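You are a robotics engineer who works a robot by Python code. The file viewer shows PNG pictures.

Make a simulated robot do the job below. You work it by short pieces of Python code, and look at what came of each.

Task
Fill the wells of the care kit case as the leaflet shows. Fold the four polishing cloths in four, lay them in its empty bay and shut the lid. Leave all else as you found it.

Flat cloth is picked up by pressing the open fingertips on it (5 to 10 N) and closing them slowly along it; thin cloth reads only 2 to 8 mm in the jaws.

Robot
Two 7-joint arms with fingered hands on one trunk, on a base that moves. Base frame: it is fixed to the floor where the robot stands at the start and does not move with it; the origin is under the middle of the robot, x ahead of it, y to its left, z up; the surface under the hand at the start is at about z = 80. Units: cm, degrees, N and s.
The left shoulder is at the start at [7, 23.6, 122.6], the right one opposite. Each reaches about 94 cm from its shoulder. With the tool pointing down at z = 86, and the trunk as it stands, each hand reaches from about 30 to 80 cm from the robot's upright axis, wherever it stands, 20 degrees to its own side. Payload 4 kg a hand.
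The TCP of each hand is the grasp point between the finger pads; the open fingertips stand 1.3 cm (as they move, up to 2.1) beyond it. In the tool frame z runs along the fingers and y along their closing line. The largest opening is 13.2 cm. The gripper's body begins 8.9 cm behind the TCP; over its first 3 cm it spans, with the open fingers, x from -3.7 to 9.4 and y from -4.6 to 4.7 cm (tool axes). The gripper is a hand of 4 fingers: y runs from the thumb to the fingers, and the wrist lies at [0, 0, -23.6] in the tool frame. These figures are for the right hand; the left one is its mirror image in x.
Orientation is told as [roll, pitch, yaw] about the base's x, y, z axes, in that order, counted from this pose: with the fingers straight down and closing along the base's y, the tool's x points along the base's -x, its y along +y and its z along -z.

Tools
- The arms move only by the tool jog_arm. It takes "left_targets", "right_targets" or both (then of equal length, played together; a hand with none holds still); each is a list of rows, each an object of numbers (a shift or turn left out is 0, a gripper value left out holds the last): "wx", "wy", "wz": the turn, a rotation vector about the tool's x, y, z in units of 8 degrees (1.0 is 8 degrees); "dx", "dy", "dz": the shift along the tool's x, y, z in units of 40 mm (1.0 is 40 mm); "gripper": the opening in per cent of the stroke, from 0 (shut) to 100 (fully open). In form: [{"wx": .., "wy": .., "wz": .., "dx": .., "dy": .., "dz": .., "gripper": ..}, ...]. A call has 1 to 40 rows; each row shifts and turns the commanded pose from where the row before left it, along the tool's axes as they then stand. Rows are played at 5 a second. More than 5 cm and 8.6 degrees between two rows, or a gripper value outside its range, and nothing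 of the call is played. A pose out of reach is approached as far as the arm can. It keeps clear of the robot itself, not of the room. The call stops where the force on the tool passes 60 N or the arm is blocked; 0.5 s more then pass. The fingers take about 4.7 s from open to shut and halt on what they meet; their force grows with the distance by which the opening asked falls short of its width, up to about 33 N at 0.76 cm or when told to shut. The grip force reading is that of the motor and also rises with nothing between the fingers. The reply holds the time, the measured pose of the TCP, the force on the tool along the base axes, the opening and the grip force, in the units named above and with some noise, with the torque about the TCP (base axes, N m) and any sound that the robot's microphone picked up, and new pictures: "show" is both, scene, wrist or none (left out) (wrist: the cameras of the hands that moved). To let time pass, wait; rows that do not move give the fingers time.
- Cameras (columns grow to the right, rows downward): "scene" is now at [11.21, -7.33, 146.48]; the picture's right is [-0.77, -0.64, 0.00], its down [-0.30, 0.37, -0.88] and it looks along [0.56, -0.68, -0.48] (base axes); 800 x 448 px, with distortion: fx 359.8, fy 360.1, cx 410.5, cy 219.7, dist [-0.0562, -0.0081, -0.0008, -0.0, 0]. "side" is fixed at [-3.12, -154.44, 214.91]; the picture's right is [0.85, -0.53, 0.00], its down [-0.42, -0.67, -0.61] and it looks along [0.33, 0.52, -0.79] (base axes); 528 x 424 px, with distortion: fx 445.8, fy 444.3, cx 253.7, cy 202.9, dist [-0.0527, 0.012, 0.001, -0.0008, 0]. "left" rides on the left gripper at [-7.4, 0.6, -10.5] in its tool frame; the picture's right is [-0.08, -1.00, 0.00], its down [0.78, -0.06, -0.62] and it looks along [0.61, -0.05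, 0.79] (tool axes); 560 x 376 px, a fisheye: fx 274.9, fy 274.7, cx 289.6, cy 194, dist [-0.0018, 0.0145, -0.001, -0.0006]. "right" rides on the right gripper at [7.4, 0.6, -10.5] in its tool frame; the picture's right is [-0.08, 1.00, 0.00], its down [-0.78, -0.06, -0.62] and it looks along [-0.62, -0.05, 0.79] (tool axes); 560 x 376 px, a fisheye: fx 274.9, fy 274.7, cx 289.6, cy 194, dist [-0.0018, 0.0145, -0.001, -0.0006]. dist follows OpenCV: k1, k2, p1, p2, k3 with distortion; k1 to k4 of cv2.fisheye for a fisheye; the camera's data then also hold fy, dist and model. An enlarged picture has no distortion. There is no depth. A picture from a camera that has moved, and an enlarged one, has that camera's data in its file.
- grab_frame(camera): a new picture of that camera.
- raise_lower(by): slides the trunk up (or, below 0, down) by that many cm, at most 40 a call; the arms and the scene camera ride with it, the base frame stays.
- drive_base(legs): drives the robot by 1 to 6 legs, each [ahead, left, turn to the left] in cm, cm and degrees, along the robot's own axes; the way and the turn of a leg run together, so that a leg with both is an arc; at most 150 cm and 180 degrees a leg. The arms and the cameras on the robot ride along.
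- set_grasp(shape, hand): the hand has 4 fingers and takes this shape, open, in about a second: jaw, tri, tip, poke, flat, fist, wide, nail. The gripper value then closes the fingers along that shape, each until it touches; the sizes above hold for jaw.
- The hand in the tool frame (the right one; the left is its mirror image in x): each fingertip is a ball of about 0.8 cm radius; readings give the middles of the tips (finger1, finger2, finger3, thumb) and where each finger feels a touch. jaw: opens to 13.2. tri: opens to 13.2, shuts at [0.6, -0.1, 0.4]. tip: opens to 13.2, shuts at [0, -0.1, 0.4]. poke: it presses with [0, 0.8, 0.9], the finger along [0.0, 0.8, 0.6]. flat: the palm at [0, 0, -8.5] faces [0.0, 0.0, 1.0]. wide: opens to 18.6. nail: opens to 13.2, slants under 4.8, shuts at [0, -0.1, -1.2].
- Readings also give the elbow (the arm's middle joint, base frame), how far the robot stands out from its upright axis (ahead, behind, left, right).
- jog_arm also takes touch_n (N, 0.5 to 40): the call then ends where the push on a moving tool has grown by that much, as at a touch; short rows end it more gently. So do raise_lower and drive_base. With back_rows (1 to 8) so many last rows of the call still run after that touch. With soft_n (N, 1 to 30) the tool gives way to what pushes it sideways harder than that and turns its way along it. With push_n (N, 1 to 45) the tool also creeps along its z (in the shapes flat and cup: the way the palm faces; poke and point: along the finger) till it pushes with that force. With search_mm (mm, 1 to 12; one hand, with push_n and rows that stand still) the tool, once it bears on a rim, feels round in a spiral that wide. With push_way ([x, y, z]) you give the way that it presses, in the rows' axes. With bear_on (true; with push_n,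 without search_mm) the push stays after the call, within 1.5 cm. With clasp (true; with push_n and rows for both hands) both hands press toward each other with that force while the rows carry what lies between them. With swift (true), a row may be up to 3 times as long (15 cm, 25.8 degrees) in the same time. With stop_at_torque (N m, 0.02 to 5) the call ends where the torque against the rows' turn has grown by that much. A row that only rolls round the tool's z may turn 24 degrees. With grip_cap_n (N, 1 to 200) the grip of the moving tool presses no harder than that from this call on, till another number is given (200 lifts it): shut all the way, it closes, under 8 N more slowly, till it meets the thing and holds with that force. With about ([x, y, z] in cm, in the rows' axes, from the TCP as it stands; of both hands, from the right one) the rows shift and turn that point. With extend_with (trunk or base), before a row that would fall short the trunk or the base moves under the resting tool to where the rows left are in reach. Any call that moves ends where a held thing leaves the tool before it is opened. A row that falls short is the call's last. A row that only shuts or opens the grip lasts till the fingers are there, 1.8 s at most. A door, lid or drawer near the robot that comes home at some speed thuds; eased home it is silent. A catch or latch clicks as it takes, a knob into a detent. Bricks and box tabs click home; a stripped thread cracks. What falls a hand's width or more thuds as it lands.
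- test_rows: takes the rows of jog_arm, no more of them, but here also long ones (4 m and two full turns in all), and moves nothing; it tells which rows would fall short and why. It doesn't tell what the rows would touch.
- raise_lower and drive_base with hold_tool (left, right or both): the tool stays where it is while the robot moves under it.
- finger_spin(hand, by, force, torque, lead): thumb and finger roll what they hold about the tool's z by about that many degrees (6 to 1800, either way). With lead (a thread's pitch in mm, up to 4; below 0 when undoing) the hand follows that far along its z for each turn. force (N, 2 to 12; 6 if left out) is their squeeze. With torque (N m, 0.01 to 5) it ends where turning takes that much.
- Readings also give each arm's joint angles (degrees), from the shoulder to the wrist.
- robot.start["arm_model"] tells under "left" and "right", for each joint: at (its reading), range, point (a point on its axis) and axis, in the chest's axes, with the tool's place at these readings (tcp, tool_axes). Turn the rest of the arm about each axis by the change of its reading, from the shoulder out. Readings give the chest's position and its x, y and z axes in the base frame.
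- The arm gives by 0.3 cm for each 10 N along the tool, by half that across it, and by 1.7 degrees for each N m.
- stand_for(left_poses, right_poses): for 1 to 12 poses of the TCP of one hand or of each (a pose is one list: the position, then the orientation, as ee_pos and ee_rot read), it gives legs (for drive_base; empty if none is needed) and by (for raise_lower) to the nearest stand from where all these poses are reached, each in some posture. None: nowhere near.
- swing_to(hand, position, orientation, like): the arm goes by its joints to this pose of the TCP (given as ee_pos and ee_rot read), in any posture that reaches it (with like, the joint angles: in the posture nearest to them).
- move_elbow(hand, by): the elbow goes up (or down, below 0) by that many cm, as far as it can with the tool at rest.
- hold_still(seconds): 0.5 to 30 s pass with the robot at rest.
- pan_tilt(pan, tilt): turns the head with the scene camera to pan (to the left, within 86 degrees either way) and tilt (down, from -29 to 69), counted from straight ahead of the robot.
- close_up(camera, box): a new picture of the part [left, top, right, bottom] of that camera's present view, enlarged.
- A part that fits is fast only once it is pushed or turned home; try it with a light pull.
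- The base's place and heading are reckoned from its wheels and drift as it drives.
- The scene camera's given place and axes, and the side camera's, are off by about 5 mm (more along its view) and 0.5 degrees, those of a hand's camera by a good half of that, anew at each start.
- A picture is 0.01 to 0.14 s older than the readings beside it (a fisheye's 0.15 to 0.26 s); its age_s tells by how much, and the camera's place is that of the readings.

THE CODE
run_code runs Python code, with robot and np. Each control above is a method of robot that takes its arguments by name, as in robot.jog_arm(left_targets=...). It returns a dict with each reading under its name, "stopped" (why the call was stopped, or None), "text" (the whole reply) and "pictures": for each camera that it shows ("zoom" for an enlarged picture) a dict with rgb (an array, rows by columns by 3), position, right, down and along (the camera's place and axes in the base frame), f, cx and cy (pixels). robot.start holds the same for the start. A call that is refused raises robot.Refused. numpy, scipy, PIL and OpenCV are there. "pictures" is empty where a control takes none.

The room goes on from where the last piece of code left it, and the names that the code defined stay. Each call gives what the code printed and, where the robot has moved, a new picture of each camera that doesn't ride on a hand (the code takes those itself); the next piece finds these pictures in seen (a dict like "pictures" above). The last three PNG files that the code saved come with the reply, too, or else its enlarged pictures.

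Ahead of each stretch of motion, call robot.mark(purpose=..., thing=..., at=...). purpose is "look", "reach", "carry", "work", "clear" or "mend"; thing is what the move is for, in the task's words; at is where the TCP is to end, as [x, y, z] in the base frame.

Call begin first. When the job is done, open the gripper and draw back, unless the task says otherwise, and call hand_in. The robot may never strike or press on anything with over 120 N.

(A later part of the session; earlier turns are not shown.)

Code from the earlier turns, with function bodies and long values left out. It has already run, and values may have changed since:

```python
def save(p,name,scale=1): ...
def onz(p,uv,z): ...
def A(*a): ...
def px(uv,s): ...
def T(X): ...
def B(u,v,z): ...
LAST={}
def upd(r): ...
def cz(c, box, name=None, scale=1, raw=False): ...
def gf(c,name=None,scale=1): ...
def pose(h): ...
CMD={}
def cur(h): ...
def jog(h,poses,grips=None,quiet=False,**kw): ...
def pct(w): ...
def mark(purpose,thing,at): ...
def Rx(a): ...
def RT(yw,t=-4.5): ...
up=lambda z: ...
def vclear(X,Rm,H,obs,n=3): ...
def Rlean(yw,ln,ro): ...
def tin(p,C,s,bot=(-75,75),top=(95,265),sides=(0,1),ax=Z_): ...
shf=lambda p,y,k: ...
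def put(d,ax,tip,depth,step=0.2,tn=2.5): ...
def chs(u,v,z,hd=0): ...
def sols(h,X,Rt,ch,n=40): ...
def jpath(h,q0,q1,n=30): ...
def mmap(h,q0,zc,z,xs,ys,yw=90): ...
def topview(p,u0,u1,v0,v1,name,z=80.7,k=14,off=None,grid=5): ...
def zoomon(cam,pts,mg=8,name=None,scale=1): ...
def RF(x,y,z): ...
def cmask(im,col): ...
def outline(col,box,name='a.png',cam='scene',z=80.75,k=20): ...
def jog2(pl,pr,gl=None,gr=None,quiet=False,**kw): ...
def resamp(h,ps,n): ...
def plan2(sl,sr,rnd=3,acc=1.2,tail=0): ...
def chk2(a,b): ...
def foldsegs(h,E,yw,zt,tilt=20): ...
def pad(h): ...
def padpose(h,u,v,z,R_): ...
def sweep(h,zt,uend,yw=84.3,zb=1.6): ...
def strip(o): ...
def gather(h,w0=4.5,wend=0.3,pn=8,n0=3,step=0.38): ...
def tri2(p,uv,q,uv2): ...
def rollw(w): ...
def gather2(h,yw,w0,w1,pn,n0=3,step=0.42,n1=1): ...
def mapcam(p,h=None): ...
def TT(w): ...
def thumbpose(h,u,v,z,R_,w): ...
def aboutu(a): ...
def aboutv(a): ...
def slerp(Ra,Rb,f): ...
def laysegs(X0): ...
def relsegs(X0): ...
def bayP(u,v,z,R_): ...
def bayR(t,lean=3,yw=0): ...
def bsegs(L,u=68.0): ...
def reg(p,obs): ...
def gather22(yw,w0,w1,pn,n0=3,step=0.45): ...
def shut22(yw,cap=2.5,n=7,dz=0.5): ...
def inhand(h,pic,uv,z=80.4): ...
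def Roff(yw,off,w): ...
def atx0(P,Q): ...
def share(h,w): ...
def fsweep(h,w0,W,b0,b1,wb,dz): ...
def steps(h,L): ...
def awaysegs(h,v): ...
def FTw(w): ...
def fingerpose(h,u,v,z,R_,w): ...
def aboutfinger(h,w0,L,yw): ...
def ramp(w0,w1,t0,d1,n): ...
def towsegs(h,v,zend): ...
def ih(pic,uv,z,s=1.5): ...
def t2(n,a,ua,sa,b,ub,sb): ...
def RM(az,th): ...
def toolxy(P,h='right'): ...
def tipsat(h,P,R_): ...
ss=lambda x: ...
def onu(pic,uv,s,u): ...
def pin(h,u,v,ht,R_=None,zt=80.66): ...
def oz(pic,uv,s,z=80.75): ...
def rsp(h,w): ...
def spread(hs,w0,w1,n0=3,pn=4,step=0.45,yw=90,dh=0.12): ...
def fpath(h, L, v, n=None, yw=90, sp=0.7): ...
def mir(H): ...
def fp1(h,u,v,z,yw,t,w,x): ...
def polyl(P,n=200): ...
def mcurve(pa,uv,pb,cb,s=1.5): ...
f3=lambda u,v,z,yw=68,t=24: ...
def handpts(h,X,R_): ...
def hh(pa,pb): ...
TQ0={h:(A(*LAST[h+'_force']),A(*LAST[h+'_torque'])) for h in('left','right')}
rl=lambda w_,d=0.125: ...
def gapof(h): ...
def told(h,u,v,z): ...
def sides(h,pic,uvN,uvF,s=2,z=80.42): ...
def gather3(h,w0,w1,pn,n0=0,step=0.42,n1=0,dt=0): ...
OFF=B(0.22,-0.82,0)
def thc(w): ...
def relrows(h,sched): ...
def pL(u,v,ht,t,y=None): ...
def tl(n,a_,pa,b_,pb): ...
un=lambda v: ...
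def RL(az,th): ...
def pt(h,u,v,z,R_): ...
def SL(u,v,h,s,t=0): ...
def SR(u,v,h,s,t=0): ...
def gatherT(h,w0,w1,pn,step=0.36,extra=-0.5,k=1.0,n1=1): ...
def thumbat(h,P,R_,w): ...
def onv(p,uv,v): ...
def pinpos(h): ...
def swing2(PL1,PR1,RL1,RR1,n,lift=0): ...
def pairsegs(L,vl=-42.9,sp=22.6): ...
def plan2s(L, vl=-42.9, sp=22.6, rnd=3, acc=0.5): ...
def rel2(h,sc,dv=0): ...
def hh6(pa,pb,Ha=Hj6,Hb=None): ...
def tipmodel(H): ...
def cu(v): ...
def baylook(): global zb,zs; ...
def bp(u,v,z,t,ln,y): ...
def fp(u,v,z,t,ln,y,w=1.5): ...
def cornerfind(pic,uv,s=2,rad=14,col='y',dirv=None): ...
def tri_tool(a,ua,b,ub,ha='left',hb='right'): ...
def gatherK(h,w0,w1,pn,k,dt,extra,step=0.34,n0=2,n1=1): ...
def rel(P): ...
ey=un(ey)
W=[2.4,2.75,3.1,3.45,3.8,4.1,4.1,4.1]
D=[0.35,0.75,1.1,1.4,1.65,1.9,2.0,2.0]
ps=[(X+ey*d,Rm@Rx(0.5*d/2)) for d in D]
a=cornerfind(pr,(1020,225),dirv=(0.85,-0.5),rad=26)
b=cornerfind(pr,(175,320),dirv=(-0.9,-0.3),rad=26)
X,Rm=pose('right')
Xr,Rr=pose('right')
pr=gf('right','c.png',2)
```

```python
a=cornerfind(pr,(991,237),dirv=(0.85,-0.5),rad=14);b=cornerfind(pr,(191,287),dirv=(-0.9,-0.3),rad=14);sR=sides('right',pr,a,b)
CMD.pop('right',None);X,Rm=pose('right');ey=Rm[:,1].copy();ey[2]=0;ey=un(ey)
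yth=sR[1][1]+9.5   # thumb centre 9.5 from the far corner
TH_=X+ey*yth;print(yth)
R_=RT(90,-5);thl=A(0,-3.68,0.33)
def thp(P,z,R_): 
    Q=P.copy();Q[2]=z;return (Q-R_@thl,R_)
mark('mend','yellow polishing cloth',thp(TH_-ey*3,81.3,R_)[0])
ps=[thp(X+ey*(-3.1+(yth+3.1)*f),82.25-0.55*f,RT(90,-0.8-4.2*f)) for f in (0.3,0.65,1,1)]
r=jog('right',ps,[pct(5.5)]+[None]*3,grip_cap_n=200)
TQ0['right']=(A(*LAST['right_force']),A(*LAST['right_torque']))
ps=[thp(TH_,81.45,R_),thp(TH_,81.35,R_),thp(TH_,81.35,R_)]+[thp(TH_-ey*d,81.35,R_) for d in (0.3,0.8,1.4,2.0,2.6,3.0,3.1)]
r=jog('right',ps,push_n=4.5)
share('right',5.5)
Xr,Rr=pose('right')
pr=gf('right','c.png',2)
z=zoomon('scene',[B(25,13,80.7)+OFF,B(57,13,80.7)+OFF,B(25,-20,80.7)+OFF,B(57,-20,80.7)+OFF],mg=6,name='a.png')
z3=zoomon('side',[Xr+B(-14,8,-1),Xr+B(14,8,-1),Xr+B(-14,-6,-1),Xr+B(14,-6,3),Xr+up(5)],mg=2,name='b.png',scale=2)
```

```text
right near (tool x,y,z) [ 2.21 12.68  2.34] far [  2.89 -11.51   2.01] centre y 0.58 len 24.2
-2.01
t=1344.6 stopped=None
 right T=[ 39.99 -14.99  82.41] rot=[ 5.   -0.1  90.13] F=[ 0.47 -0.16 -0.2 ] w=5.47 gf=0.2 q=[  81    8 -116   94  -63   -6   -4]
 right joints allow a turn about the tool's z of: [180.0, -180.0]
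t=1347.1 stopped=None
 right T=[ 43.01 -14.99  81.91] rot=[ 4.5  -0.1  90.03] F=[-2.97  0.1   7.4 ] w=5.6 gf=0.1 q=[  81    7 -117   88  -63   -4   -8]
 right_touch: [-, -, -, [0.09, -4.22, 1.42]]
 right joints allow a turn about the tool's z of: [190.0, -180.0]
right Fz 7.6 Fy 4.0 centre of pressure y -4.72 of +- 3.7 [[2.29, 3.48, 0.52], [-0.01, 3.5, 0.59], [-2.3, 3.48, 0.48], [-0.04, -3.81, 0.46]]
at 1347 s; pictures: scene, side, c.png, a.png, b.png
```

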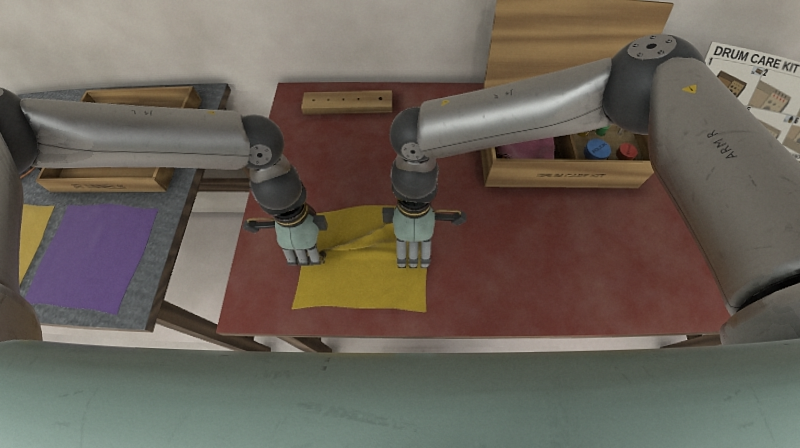

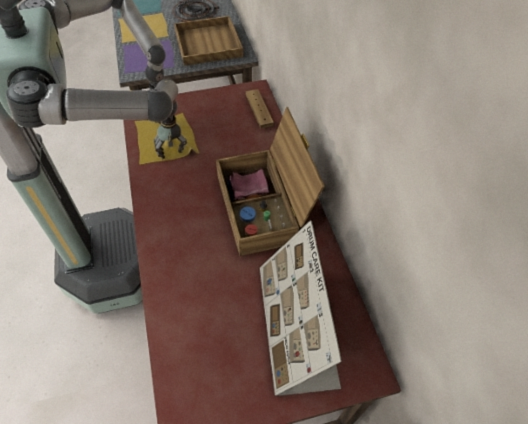

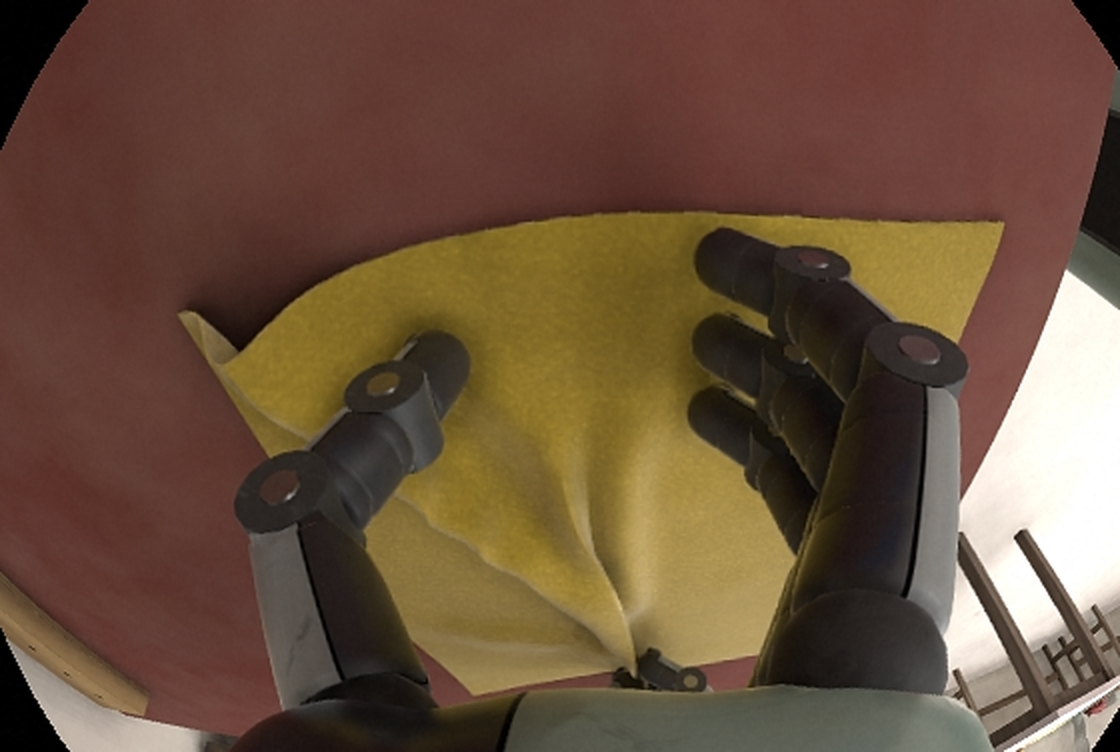

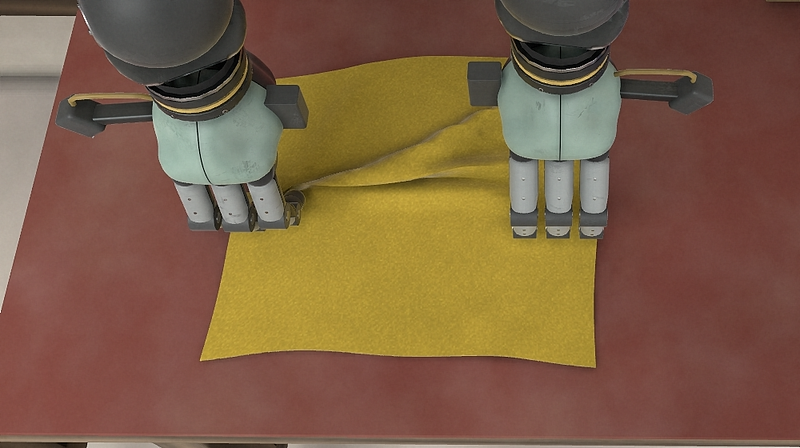

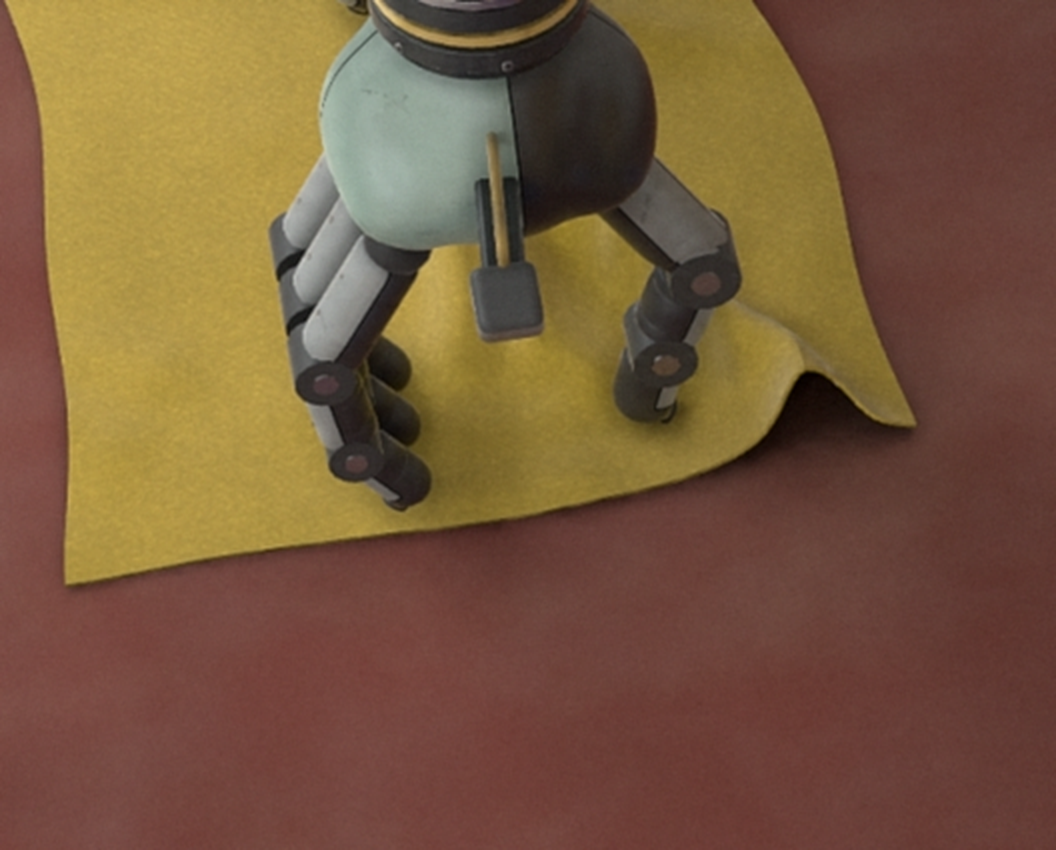

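```python
a=cornerfind(pr,(1004,222),dirv=(0.85,-0.5),rad=14);P=onz(pr,px(a,2),80.42);print((RT(90,0).T@(P-Xr)).round(2))
CMD.pop('right',None);X,Rm=pose('right');C=X+Rm@A(0,-4.2,1.4)
mark('work','yellow polishing cloth',X)
ps=[]
for t in (1.5,3.0,3.9,3.9,3.9):
    R_=Rm@Rx(t);ps.append((C-R_@A(0,-4.2,1.4)+B(-0.15,0,0),R_))
r=jog('right',ps,push_n=7,bear_on=True)
share('right',5.5)
```

```text
[ 2.54 13.55  1.49]
t=1348.6 stopped=None
 right T=[ 42.74 -15.03  81.53] rot=[ 1.2  -0.1  90.03] F=[-0.45 -0.25  5.  ] w=4.0 gf=2.1 q=[  80    7 -117   91  -62   -9   -6]
 right_touch: [-, -, -, [0.25, -2.89, 1.32]]
 right joints allow a turn about the tool's z of: [190.0, -180.0]
right Fz 5.2 Fy 1.0 centre of pressure y 1.7 of +- 3.7 [[2.41, 2.79, 0.48], [-0.01, 2.69, 0.45], [-2.24, 2.72, 0.46], [-0.05, -2.67, 0.18]]
at 1349 s; pictures: scene, side
```

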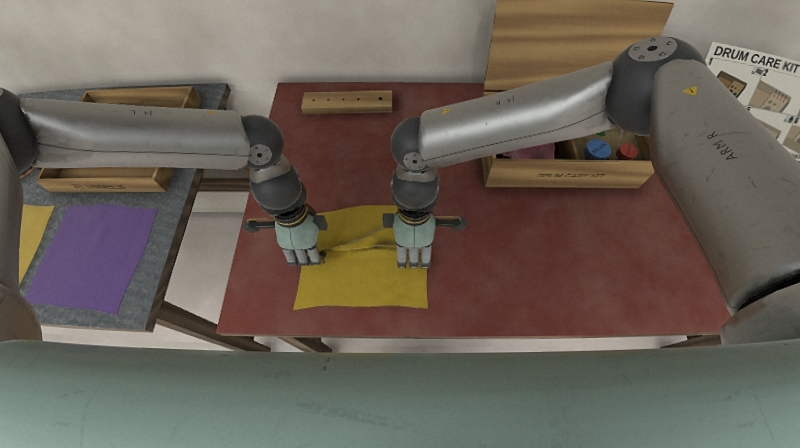

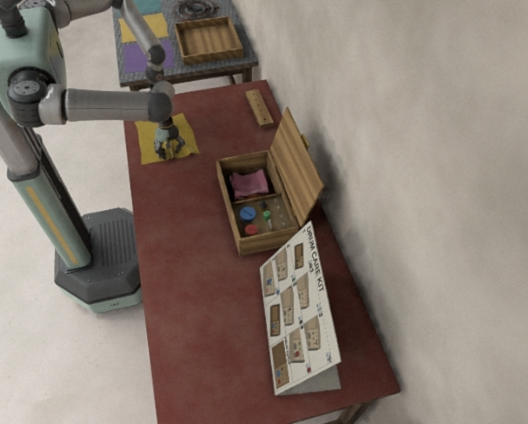

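```python
Xr,Rr=pose('right')
pr=gf('right','c.png',2)
z2=cz('right',[220,80,360,280],'a.png',1)
z3=zoomon('side',[Xr+B(-14,8,-1),Xr+B(14,8,-1),Xr+B(-14,-6,-1),Xr+B(14,-6,3),Xr+up(5)],mg=2,name='b.png',scale=2)
a=cornerfind(pr,(1012,225),dirv=(0.85,-0.5),rad=20);b=cornerfind(pr,(185,320),dirv=(-0.9,-0.3),rad=20);sR=sides('right',pr,a,b)
```

```text
right near (tool x,y,z) [ 2.82 12.58  1.37] far [  2.55 -11.32   0.87] centre y 0.63 len 23.91
at 1349 s; pictures: c.png, a.png, b.png
```

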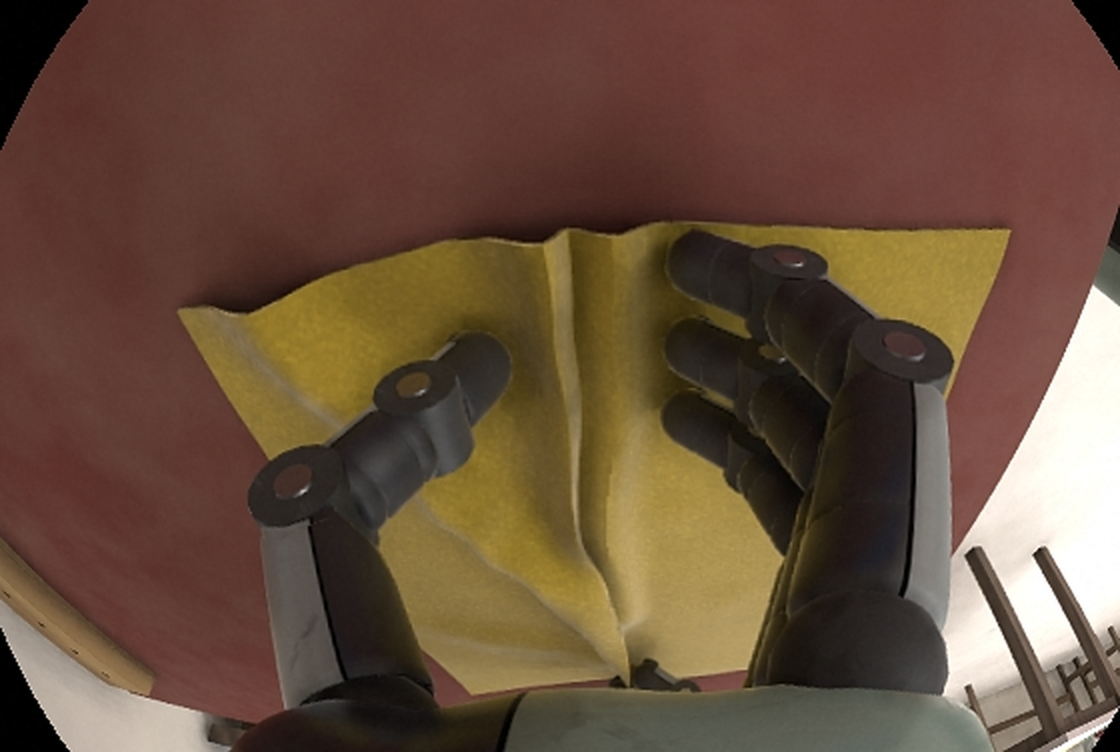

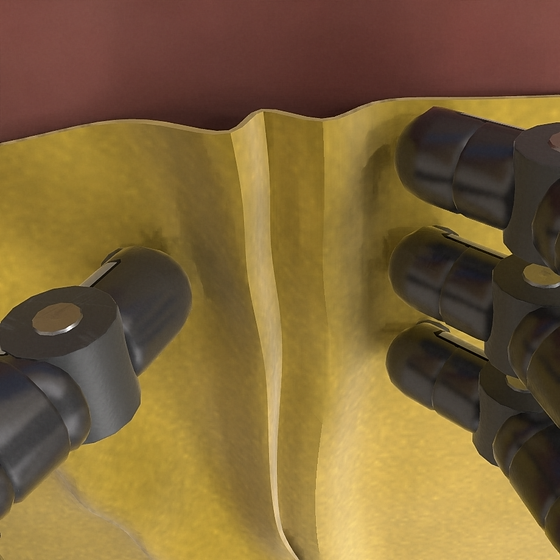

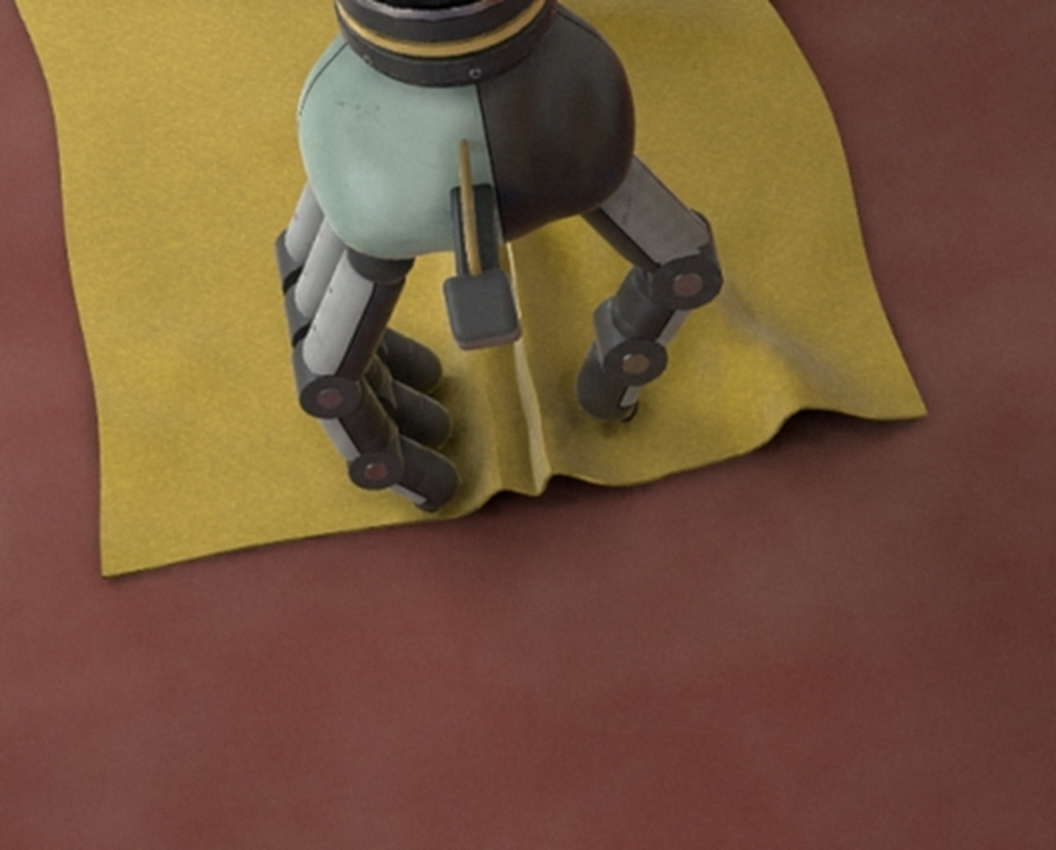

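```python
r=gatherK('right',4.0,0.6,6.5,0.0,-0.4,-0.2,step=0.34,n0=1,n1=1)
Xr,Rr=pose('right')
pr=gf('right','c.png',2)
z2=cz('right',[220,80,360,280],'a.png',1)
z3=zoomon('side',[Xr+B(-8,8,-1),Xr+B(8,8,-1),Xr+B(-8,-6,-1),Xr+B(8,-6,3),Xr+up(5)],mg=2,name='b.png',scale=2)
```

```text
t=1351.5 stopped=None
 right T=[ 42.86 -15.    81.42] rot=[ 3.5  -0.1  89.93] F=[ 1.26 -0.02  7.8 ] w=0.54 gf=7.4 q=[  80    7 -117   89  -62   -6   -8]
 right joints allow a turn about the tool's z of: [190.0, -180.0]
[[2.32, 0.33, 0.28], [-0.06, 1.37, 0.39], [-2.33, 0.29, 0.21], [0.03, -0.42, -0.03]] 0.24
at 1352 s; pictures: scene, side, c.png, a.png, b.png
```

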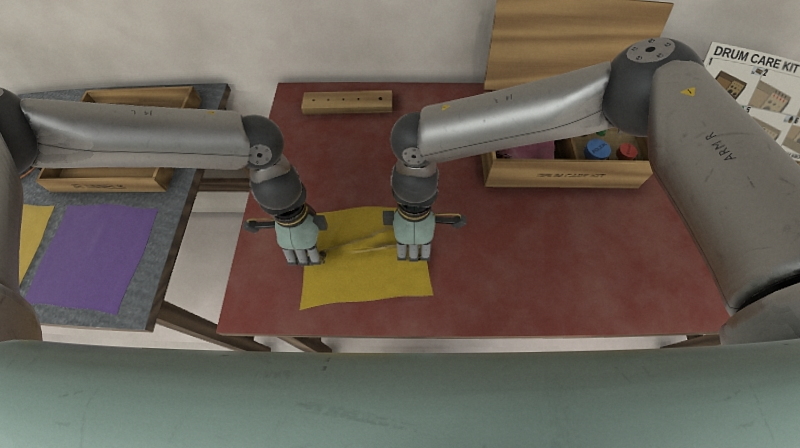

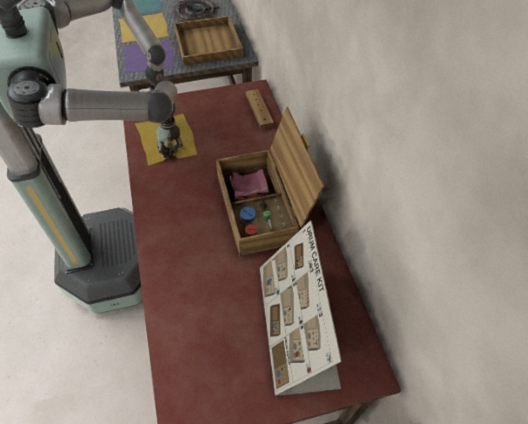

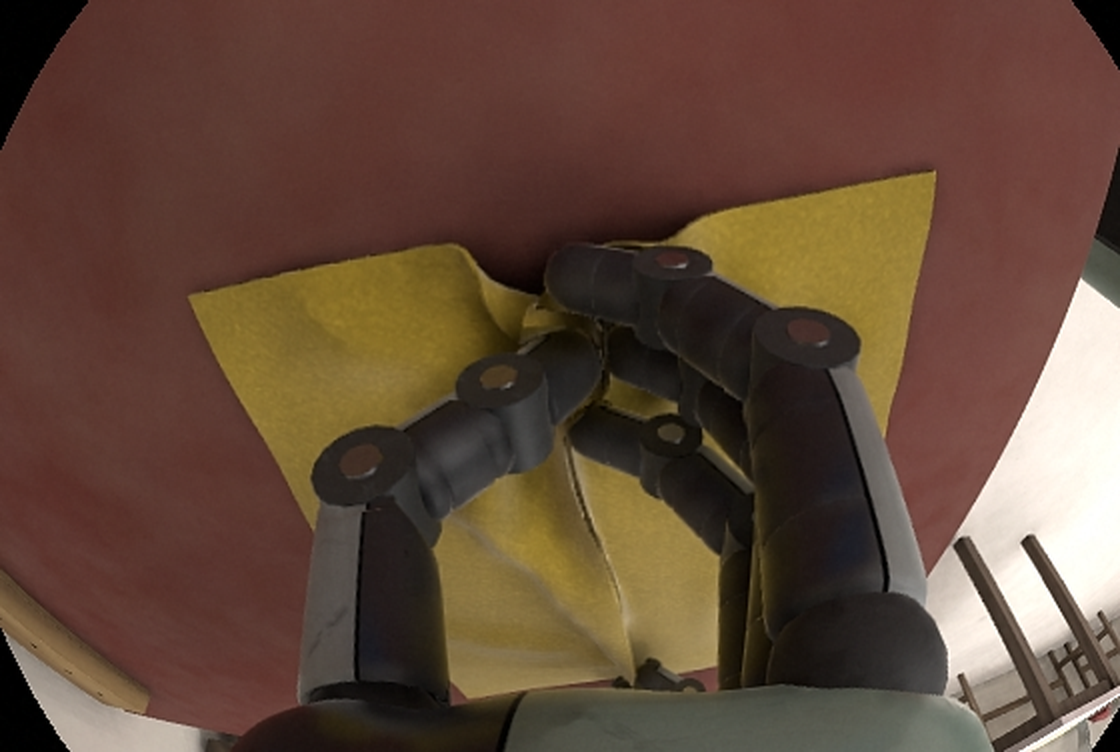

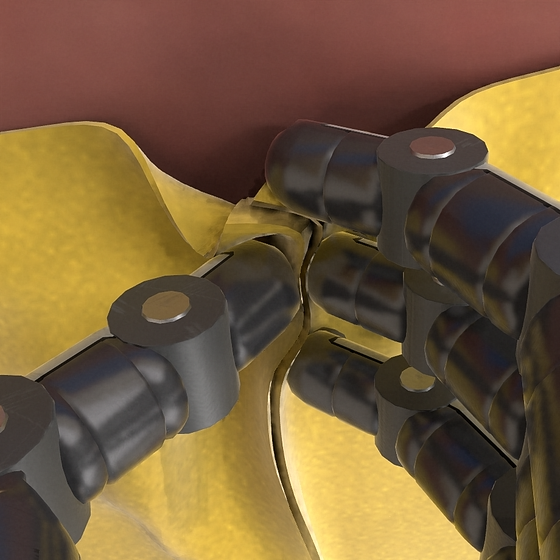

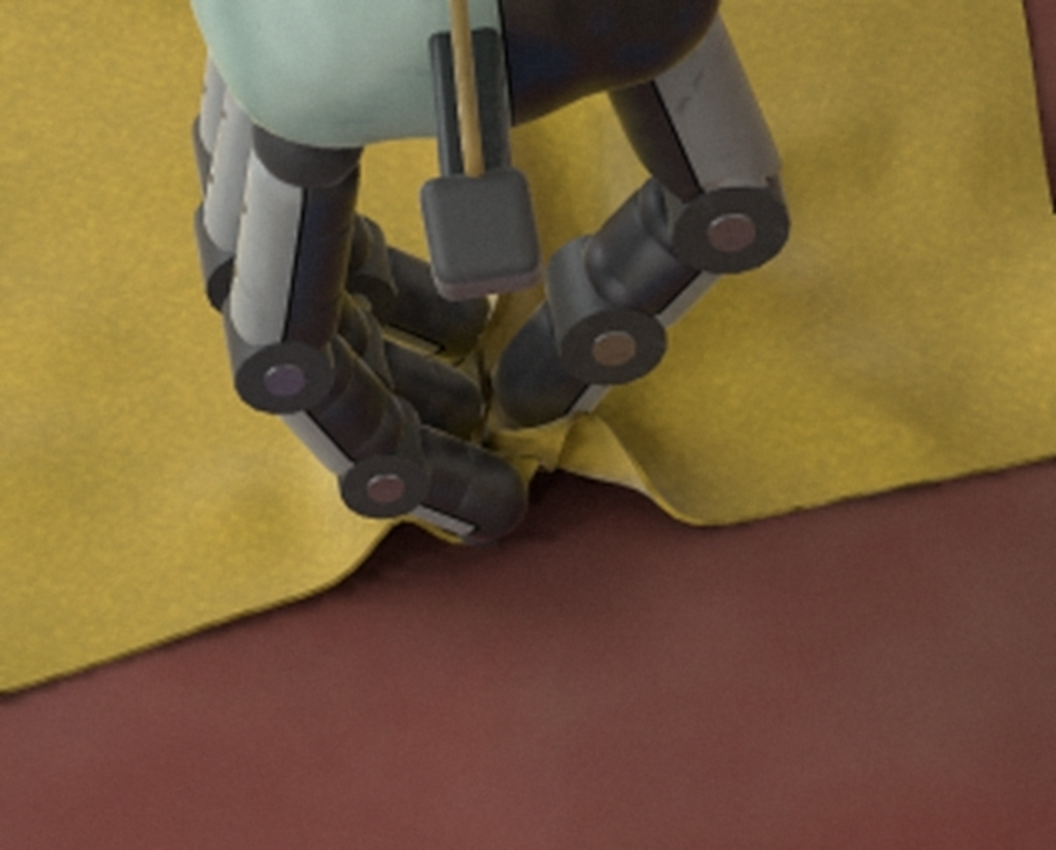

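```python
CMD.clear();Xl,Rl=pose('left');Xr,Rr=pose('right')
mark('work','yellow polishing cloth',Xr+up(4.5))
hs=[0.2,0.45,0.7,0.9]
r=jog('right',[(Xr+up(a),Rr) for a in hs],[0,None,None,None],grip_cap_n=5)
print(gapof('right'),LAST['right_fingertips'])
if gapof('right')>0.08:
    Xr,Rr=cur('right');zt=86.0
    fs=[0.08,0.2,0.36,0.54,0.72,0.87,0.97,1]
    r=jog2([(Xl+up((zt-Xl[2])*f),Rl) for f in fs],[(Xr+up((zt-Xr[2])*f),Rr) for f in fs],[None]*8,[None]*8)
    print(gapof('left'),gapof('right'))
pr=gf('right','c.png',2);pl=gf('left','b.png',2)
z=zoomon('scene',[B(25,13,80.7)+OFF,B(57,13,80.7)+OFF,B(25,-20,80.7)+OFF,B(57,-20,80.7)+OFF],mg=6,name='a.png')
```

```text
t=1353.3 stopped=None
 right T=[ 42.78 -15.01  82.04] rot=[ 3.5   0.   89.93] F=[ 0.29  0.09 -0.2 ] w=0.29 gf=4.8 q=[  81    7 -116   90  -63   -6   -7]
 right joints allow a turn about the tool's z of: [190.0, -180.0]
0.23 [[2.34, 0.74, 0.4], [0.03, 1.06, 0.5], [-2.2, 0.73, 0.53], [-0.02, -0.74, 0.2]]
t=1355.2 stopped=None
 left T=[41.86  6.18 85.99] rot=[ 2.5   0.2  89.83] F=[-0.91  0.23  0.5 ] w=0.16 gf=4.8 q=[  84   42 -114  111  -66  -12  -23]
 right T=[ 42.81 -15.    85.62] rot=[ 3.6  -0.1  89.93] F=[ 0.38 -0.2  -0.2 ] w=0.26 gf=5.1 q=[  84    9 -114   94  -66   -4   -5]
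 left joints allow a turn about the tool's z of: [160.0, -200.0]
 right joints allow a turn about the tool's z of: [180.0, -180.0]
0.18 0.23
at 1356 s; pictures: scene, side, c.png, b.png, a.png
```

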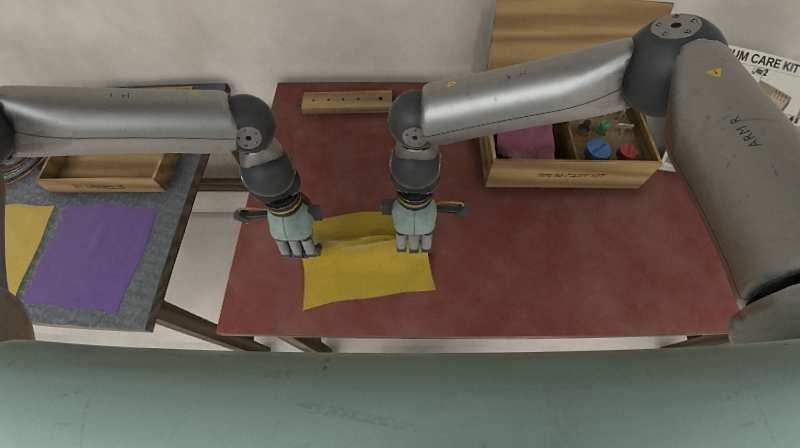

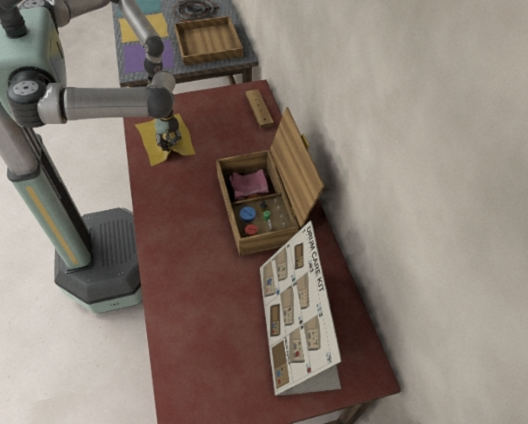

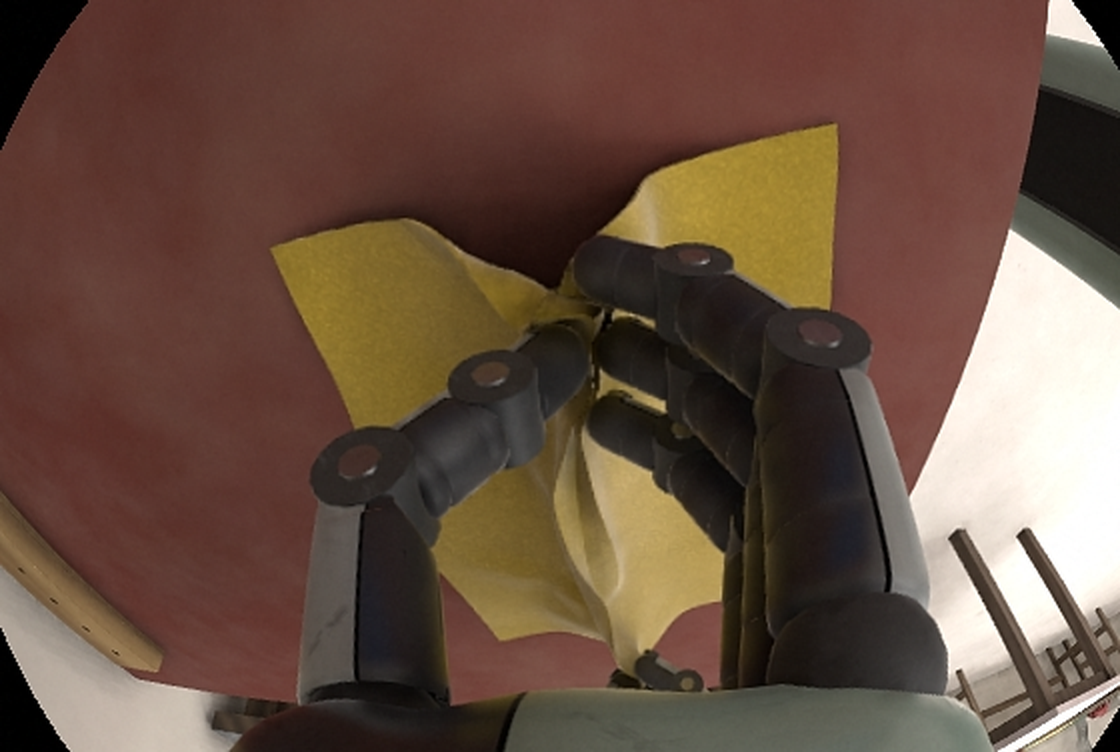

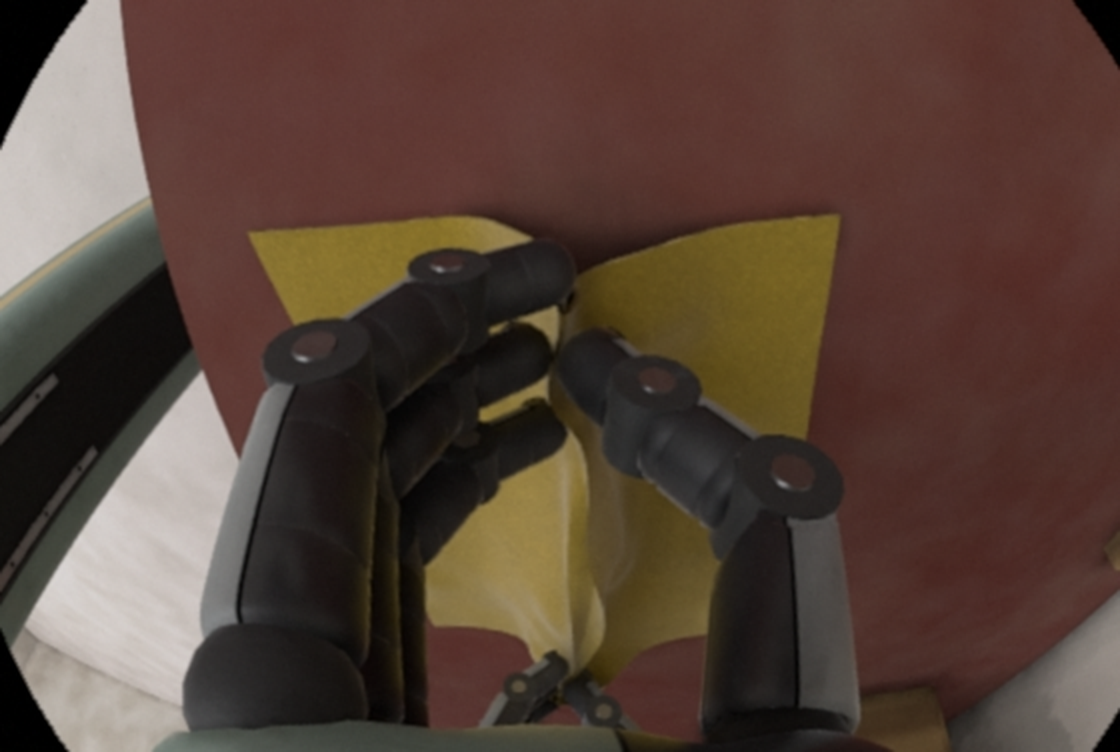

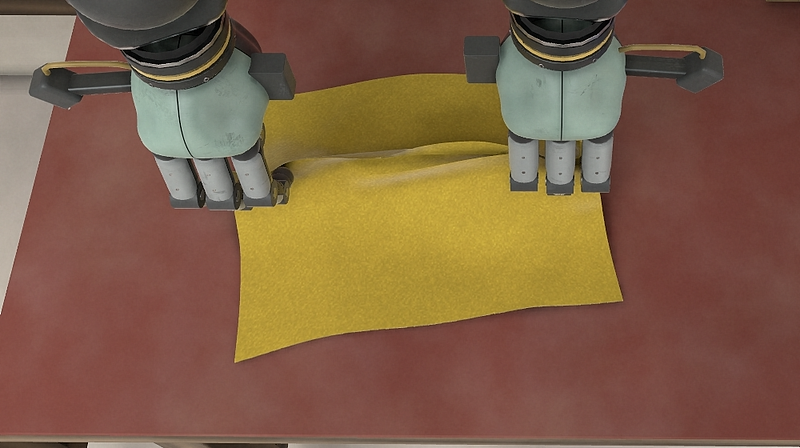

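```python
CMD.clear()
XL=B(42.3,6.15,98.5);XR=B(42.3,-15.0,98.5)
mark('work','yellow polishing cloth',XR)
a,b=plan2([(XL,RT(90,-1),1.1)],[(XR,RT(90,-1),1.1)],acc=0.4)
r=jog2(a,b,[None]*len(a),[None]*len(a));print(gapof('left'),gapof('right'))
pr=gf('right','c.png',2);pl=gf('left')
z=zoomon('scene',[B(32,13,80.7)+OFF,B(50,13,98)+OFF,B(32,-22,80.7)+OFF,B(50,-22,98)+OFF],mg=6,name='a.png')
z3=zoomon('side',[B(32,11,82)+OFF,B(52,11,100)+OFF,B(32,-20,82)+OFF,B(52,-20,100)+OFF],mg=3,name='b.png',scale=2)
```

```text
t=1358.7 stopped=None
 left T=[42.2   6.1  98.54] rot=[ 1.   -0.1  89.73] F=[-0.75  0.39 -0.1 ] w=0.13 gf=4.6 q=[ 105   44 -116  124  -72    1  -13]
 right T=[ 42.28 -15.02  98.51] rot=[ 1.1  -0.1  90.33] F=[ 0.23  0.28 -0.3 ] w=0.26 gf=5.3 q=[ 102   10 -111  109  -68    6    7]
 left joints allow a turn about the tool's z of: [160.0, -180.0]
 right joints allow a turn about the tool's z of: [170.0, -190.0]
0.09 0.23
at 1360 s; pictures: scene, side, c.png, a.png, b.png
```

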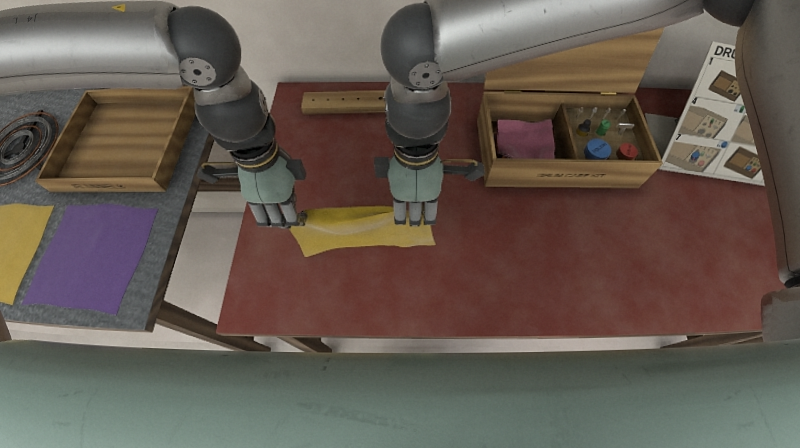

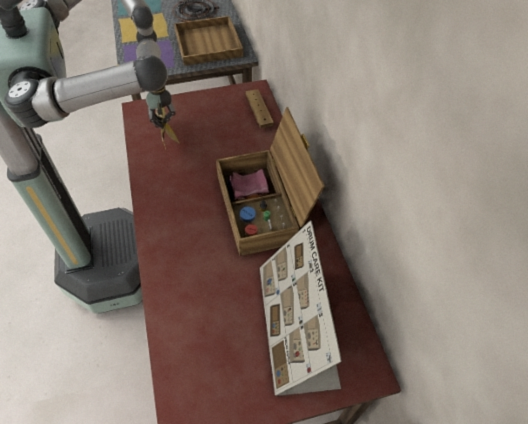

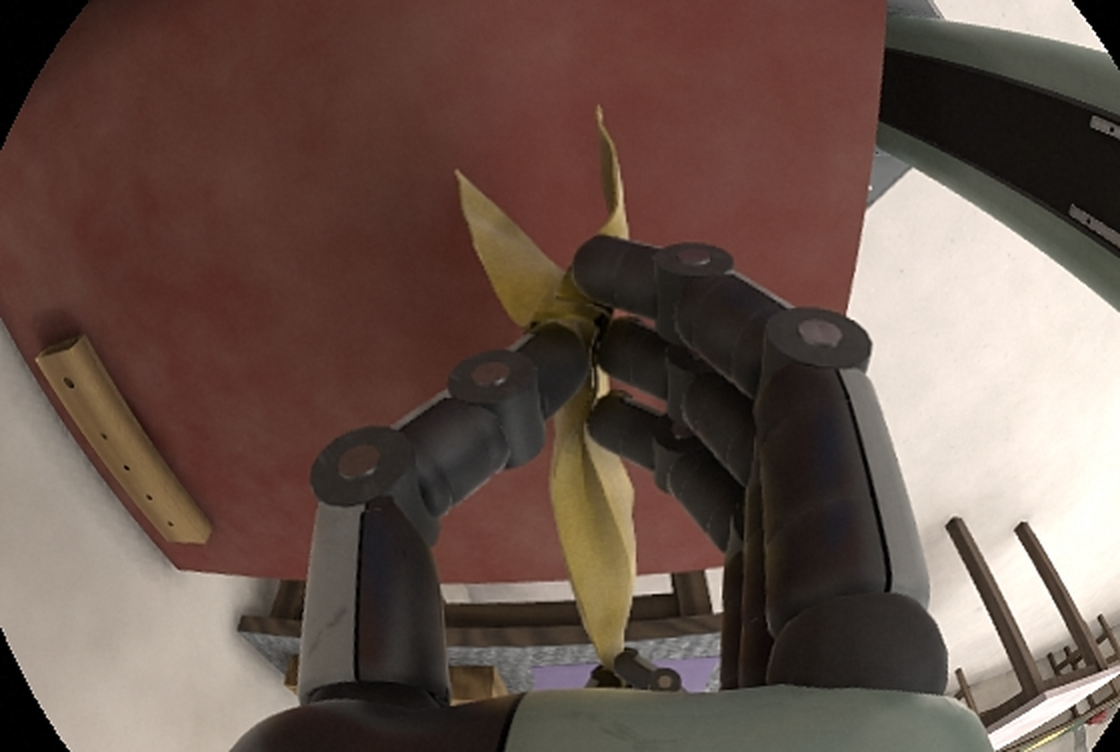

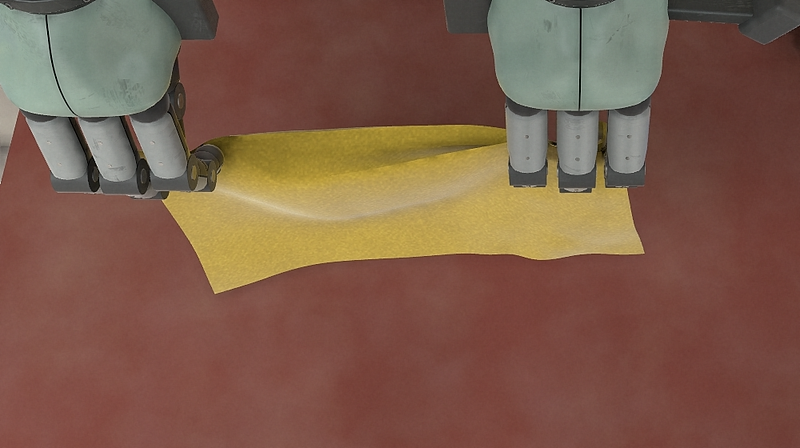

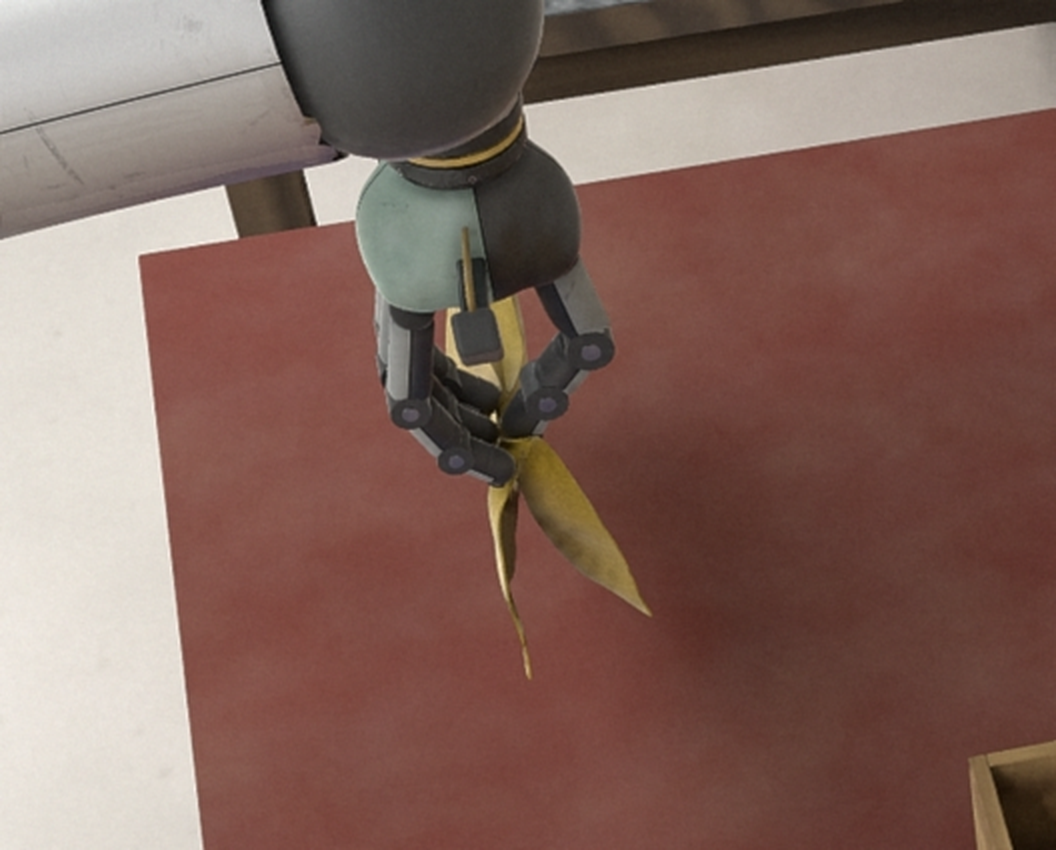

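```python
save(pl,'a.png',2)
def tp(n,a,ua,sa,b,ub,sb):
    P,e=tri2(a,px(ua,sa),b,px(ub,sb));print(n,T(P),round(e,2));return P
tp('R near',pr,(598,105),2,z,(644,253),1);tp('R near',pr,(598,105),2,z3,(530,680),2);tp('R near',z,(644,253),1,z3,(530,680),2)
tp('R far',pr,(458,171),2,z3,(652,616),2)
z2=cz('left',[200,40,380,300],'b.png',1)
z4=cz('right',[230,110,350,230],'c.png',1)
print(LAST['left_fingertips'])
```

```text
R near [ 40.93 -19.39  86.97] 0.16
R near [ 40.97 -19.55  87.95] 0.2
R near [ 40.73 -19.21  87.6 ] 0.04
R far [ 46.52 -17.68  88.66] 0.24
[[-2.28, 0.75, 0.32], [0.01, 1.06, 0.59], [2.34, 0.57, 0.4], [-0.04, -0.59, 0.25]]
at 1363 s; pictures: a.png, b.png, c.png
```

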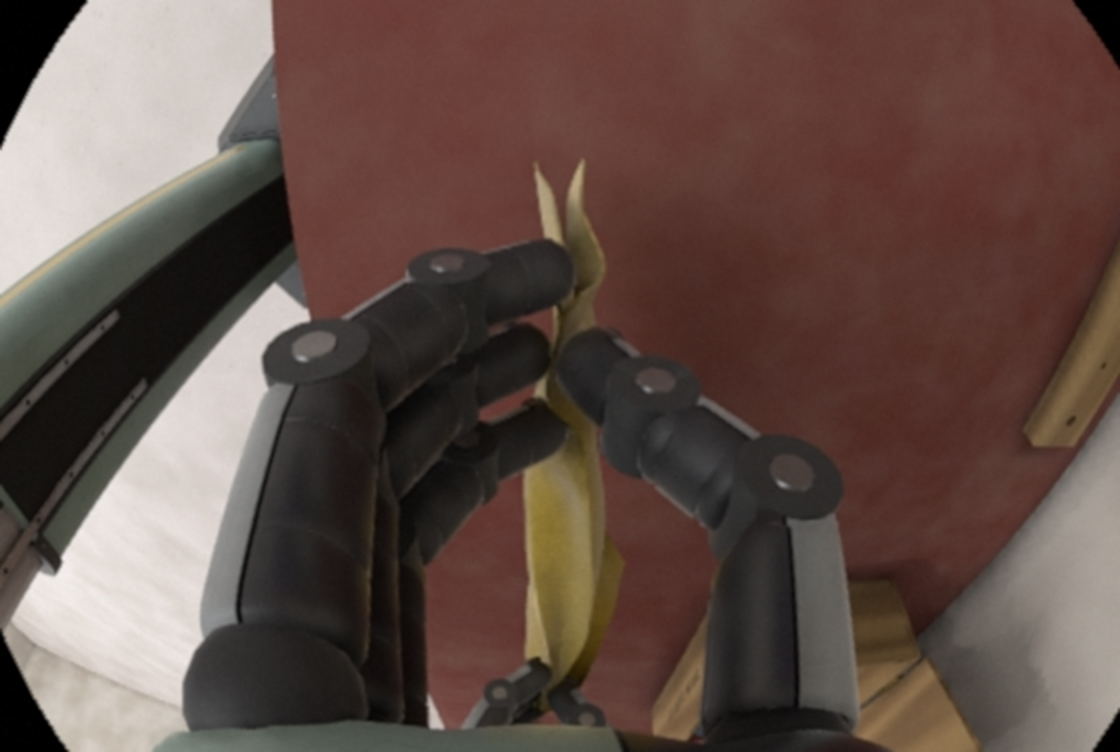

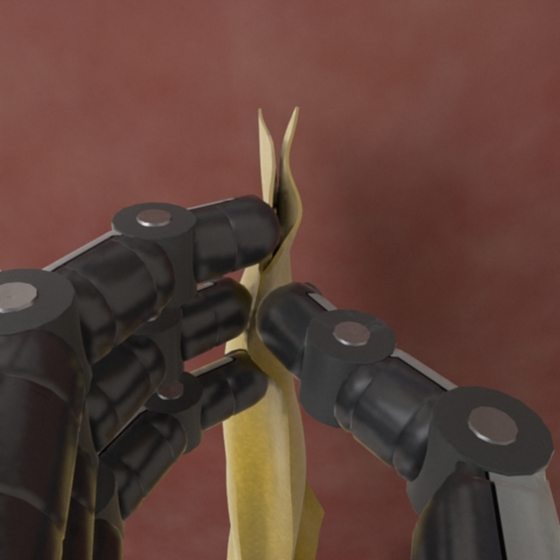

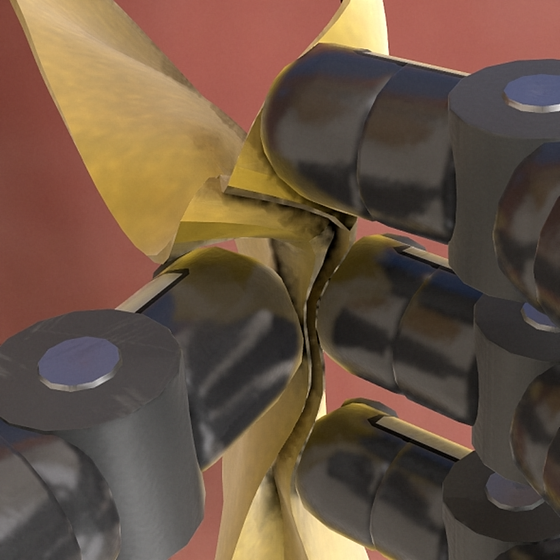

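```python
Pn=tp('L near',z2,(260,109),1,z,(215,293),1)
for v_ in (7.5,8,8.5,9): print(v_,onv(z2,(297,107),v_),onv(z2,(260,109),v_))
z5=cz('right',[270,170,350,350],'a.png',1)
z6=cz('scene',[280,190,330,265],'b.png',1)
```

```text
L near [41.32  7.01 82.5 ] 1.24
7.5 [43.04  7.5  83.52] [41.38  7.5  84.39]
8 [42.96  8.   85.53] [41.43  8.   86.34]
8.5 [42.89  8.5  87.55] [41.49  8.5  88.28]
9 [42.82  9.   89.56] [41.55  9.   90.23]
at 1366 s; pictures: a.png, b.png
```

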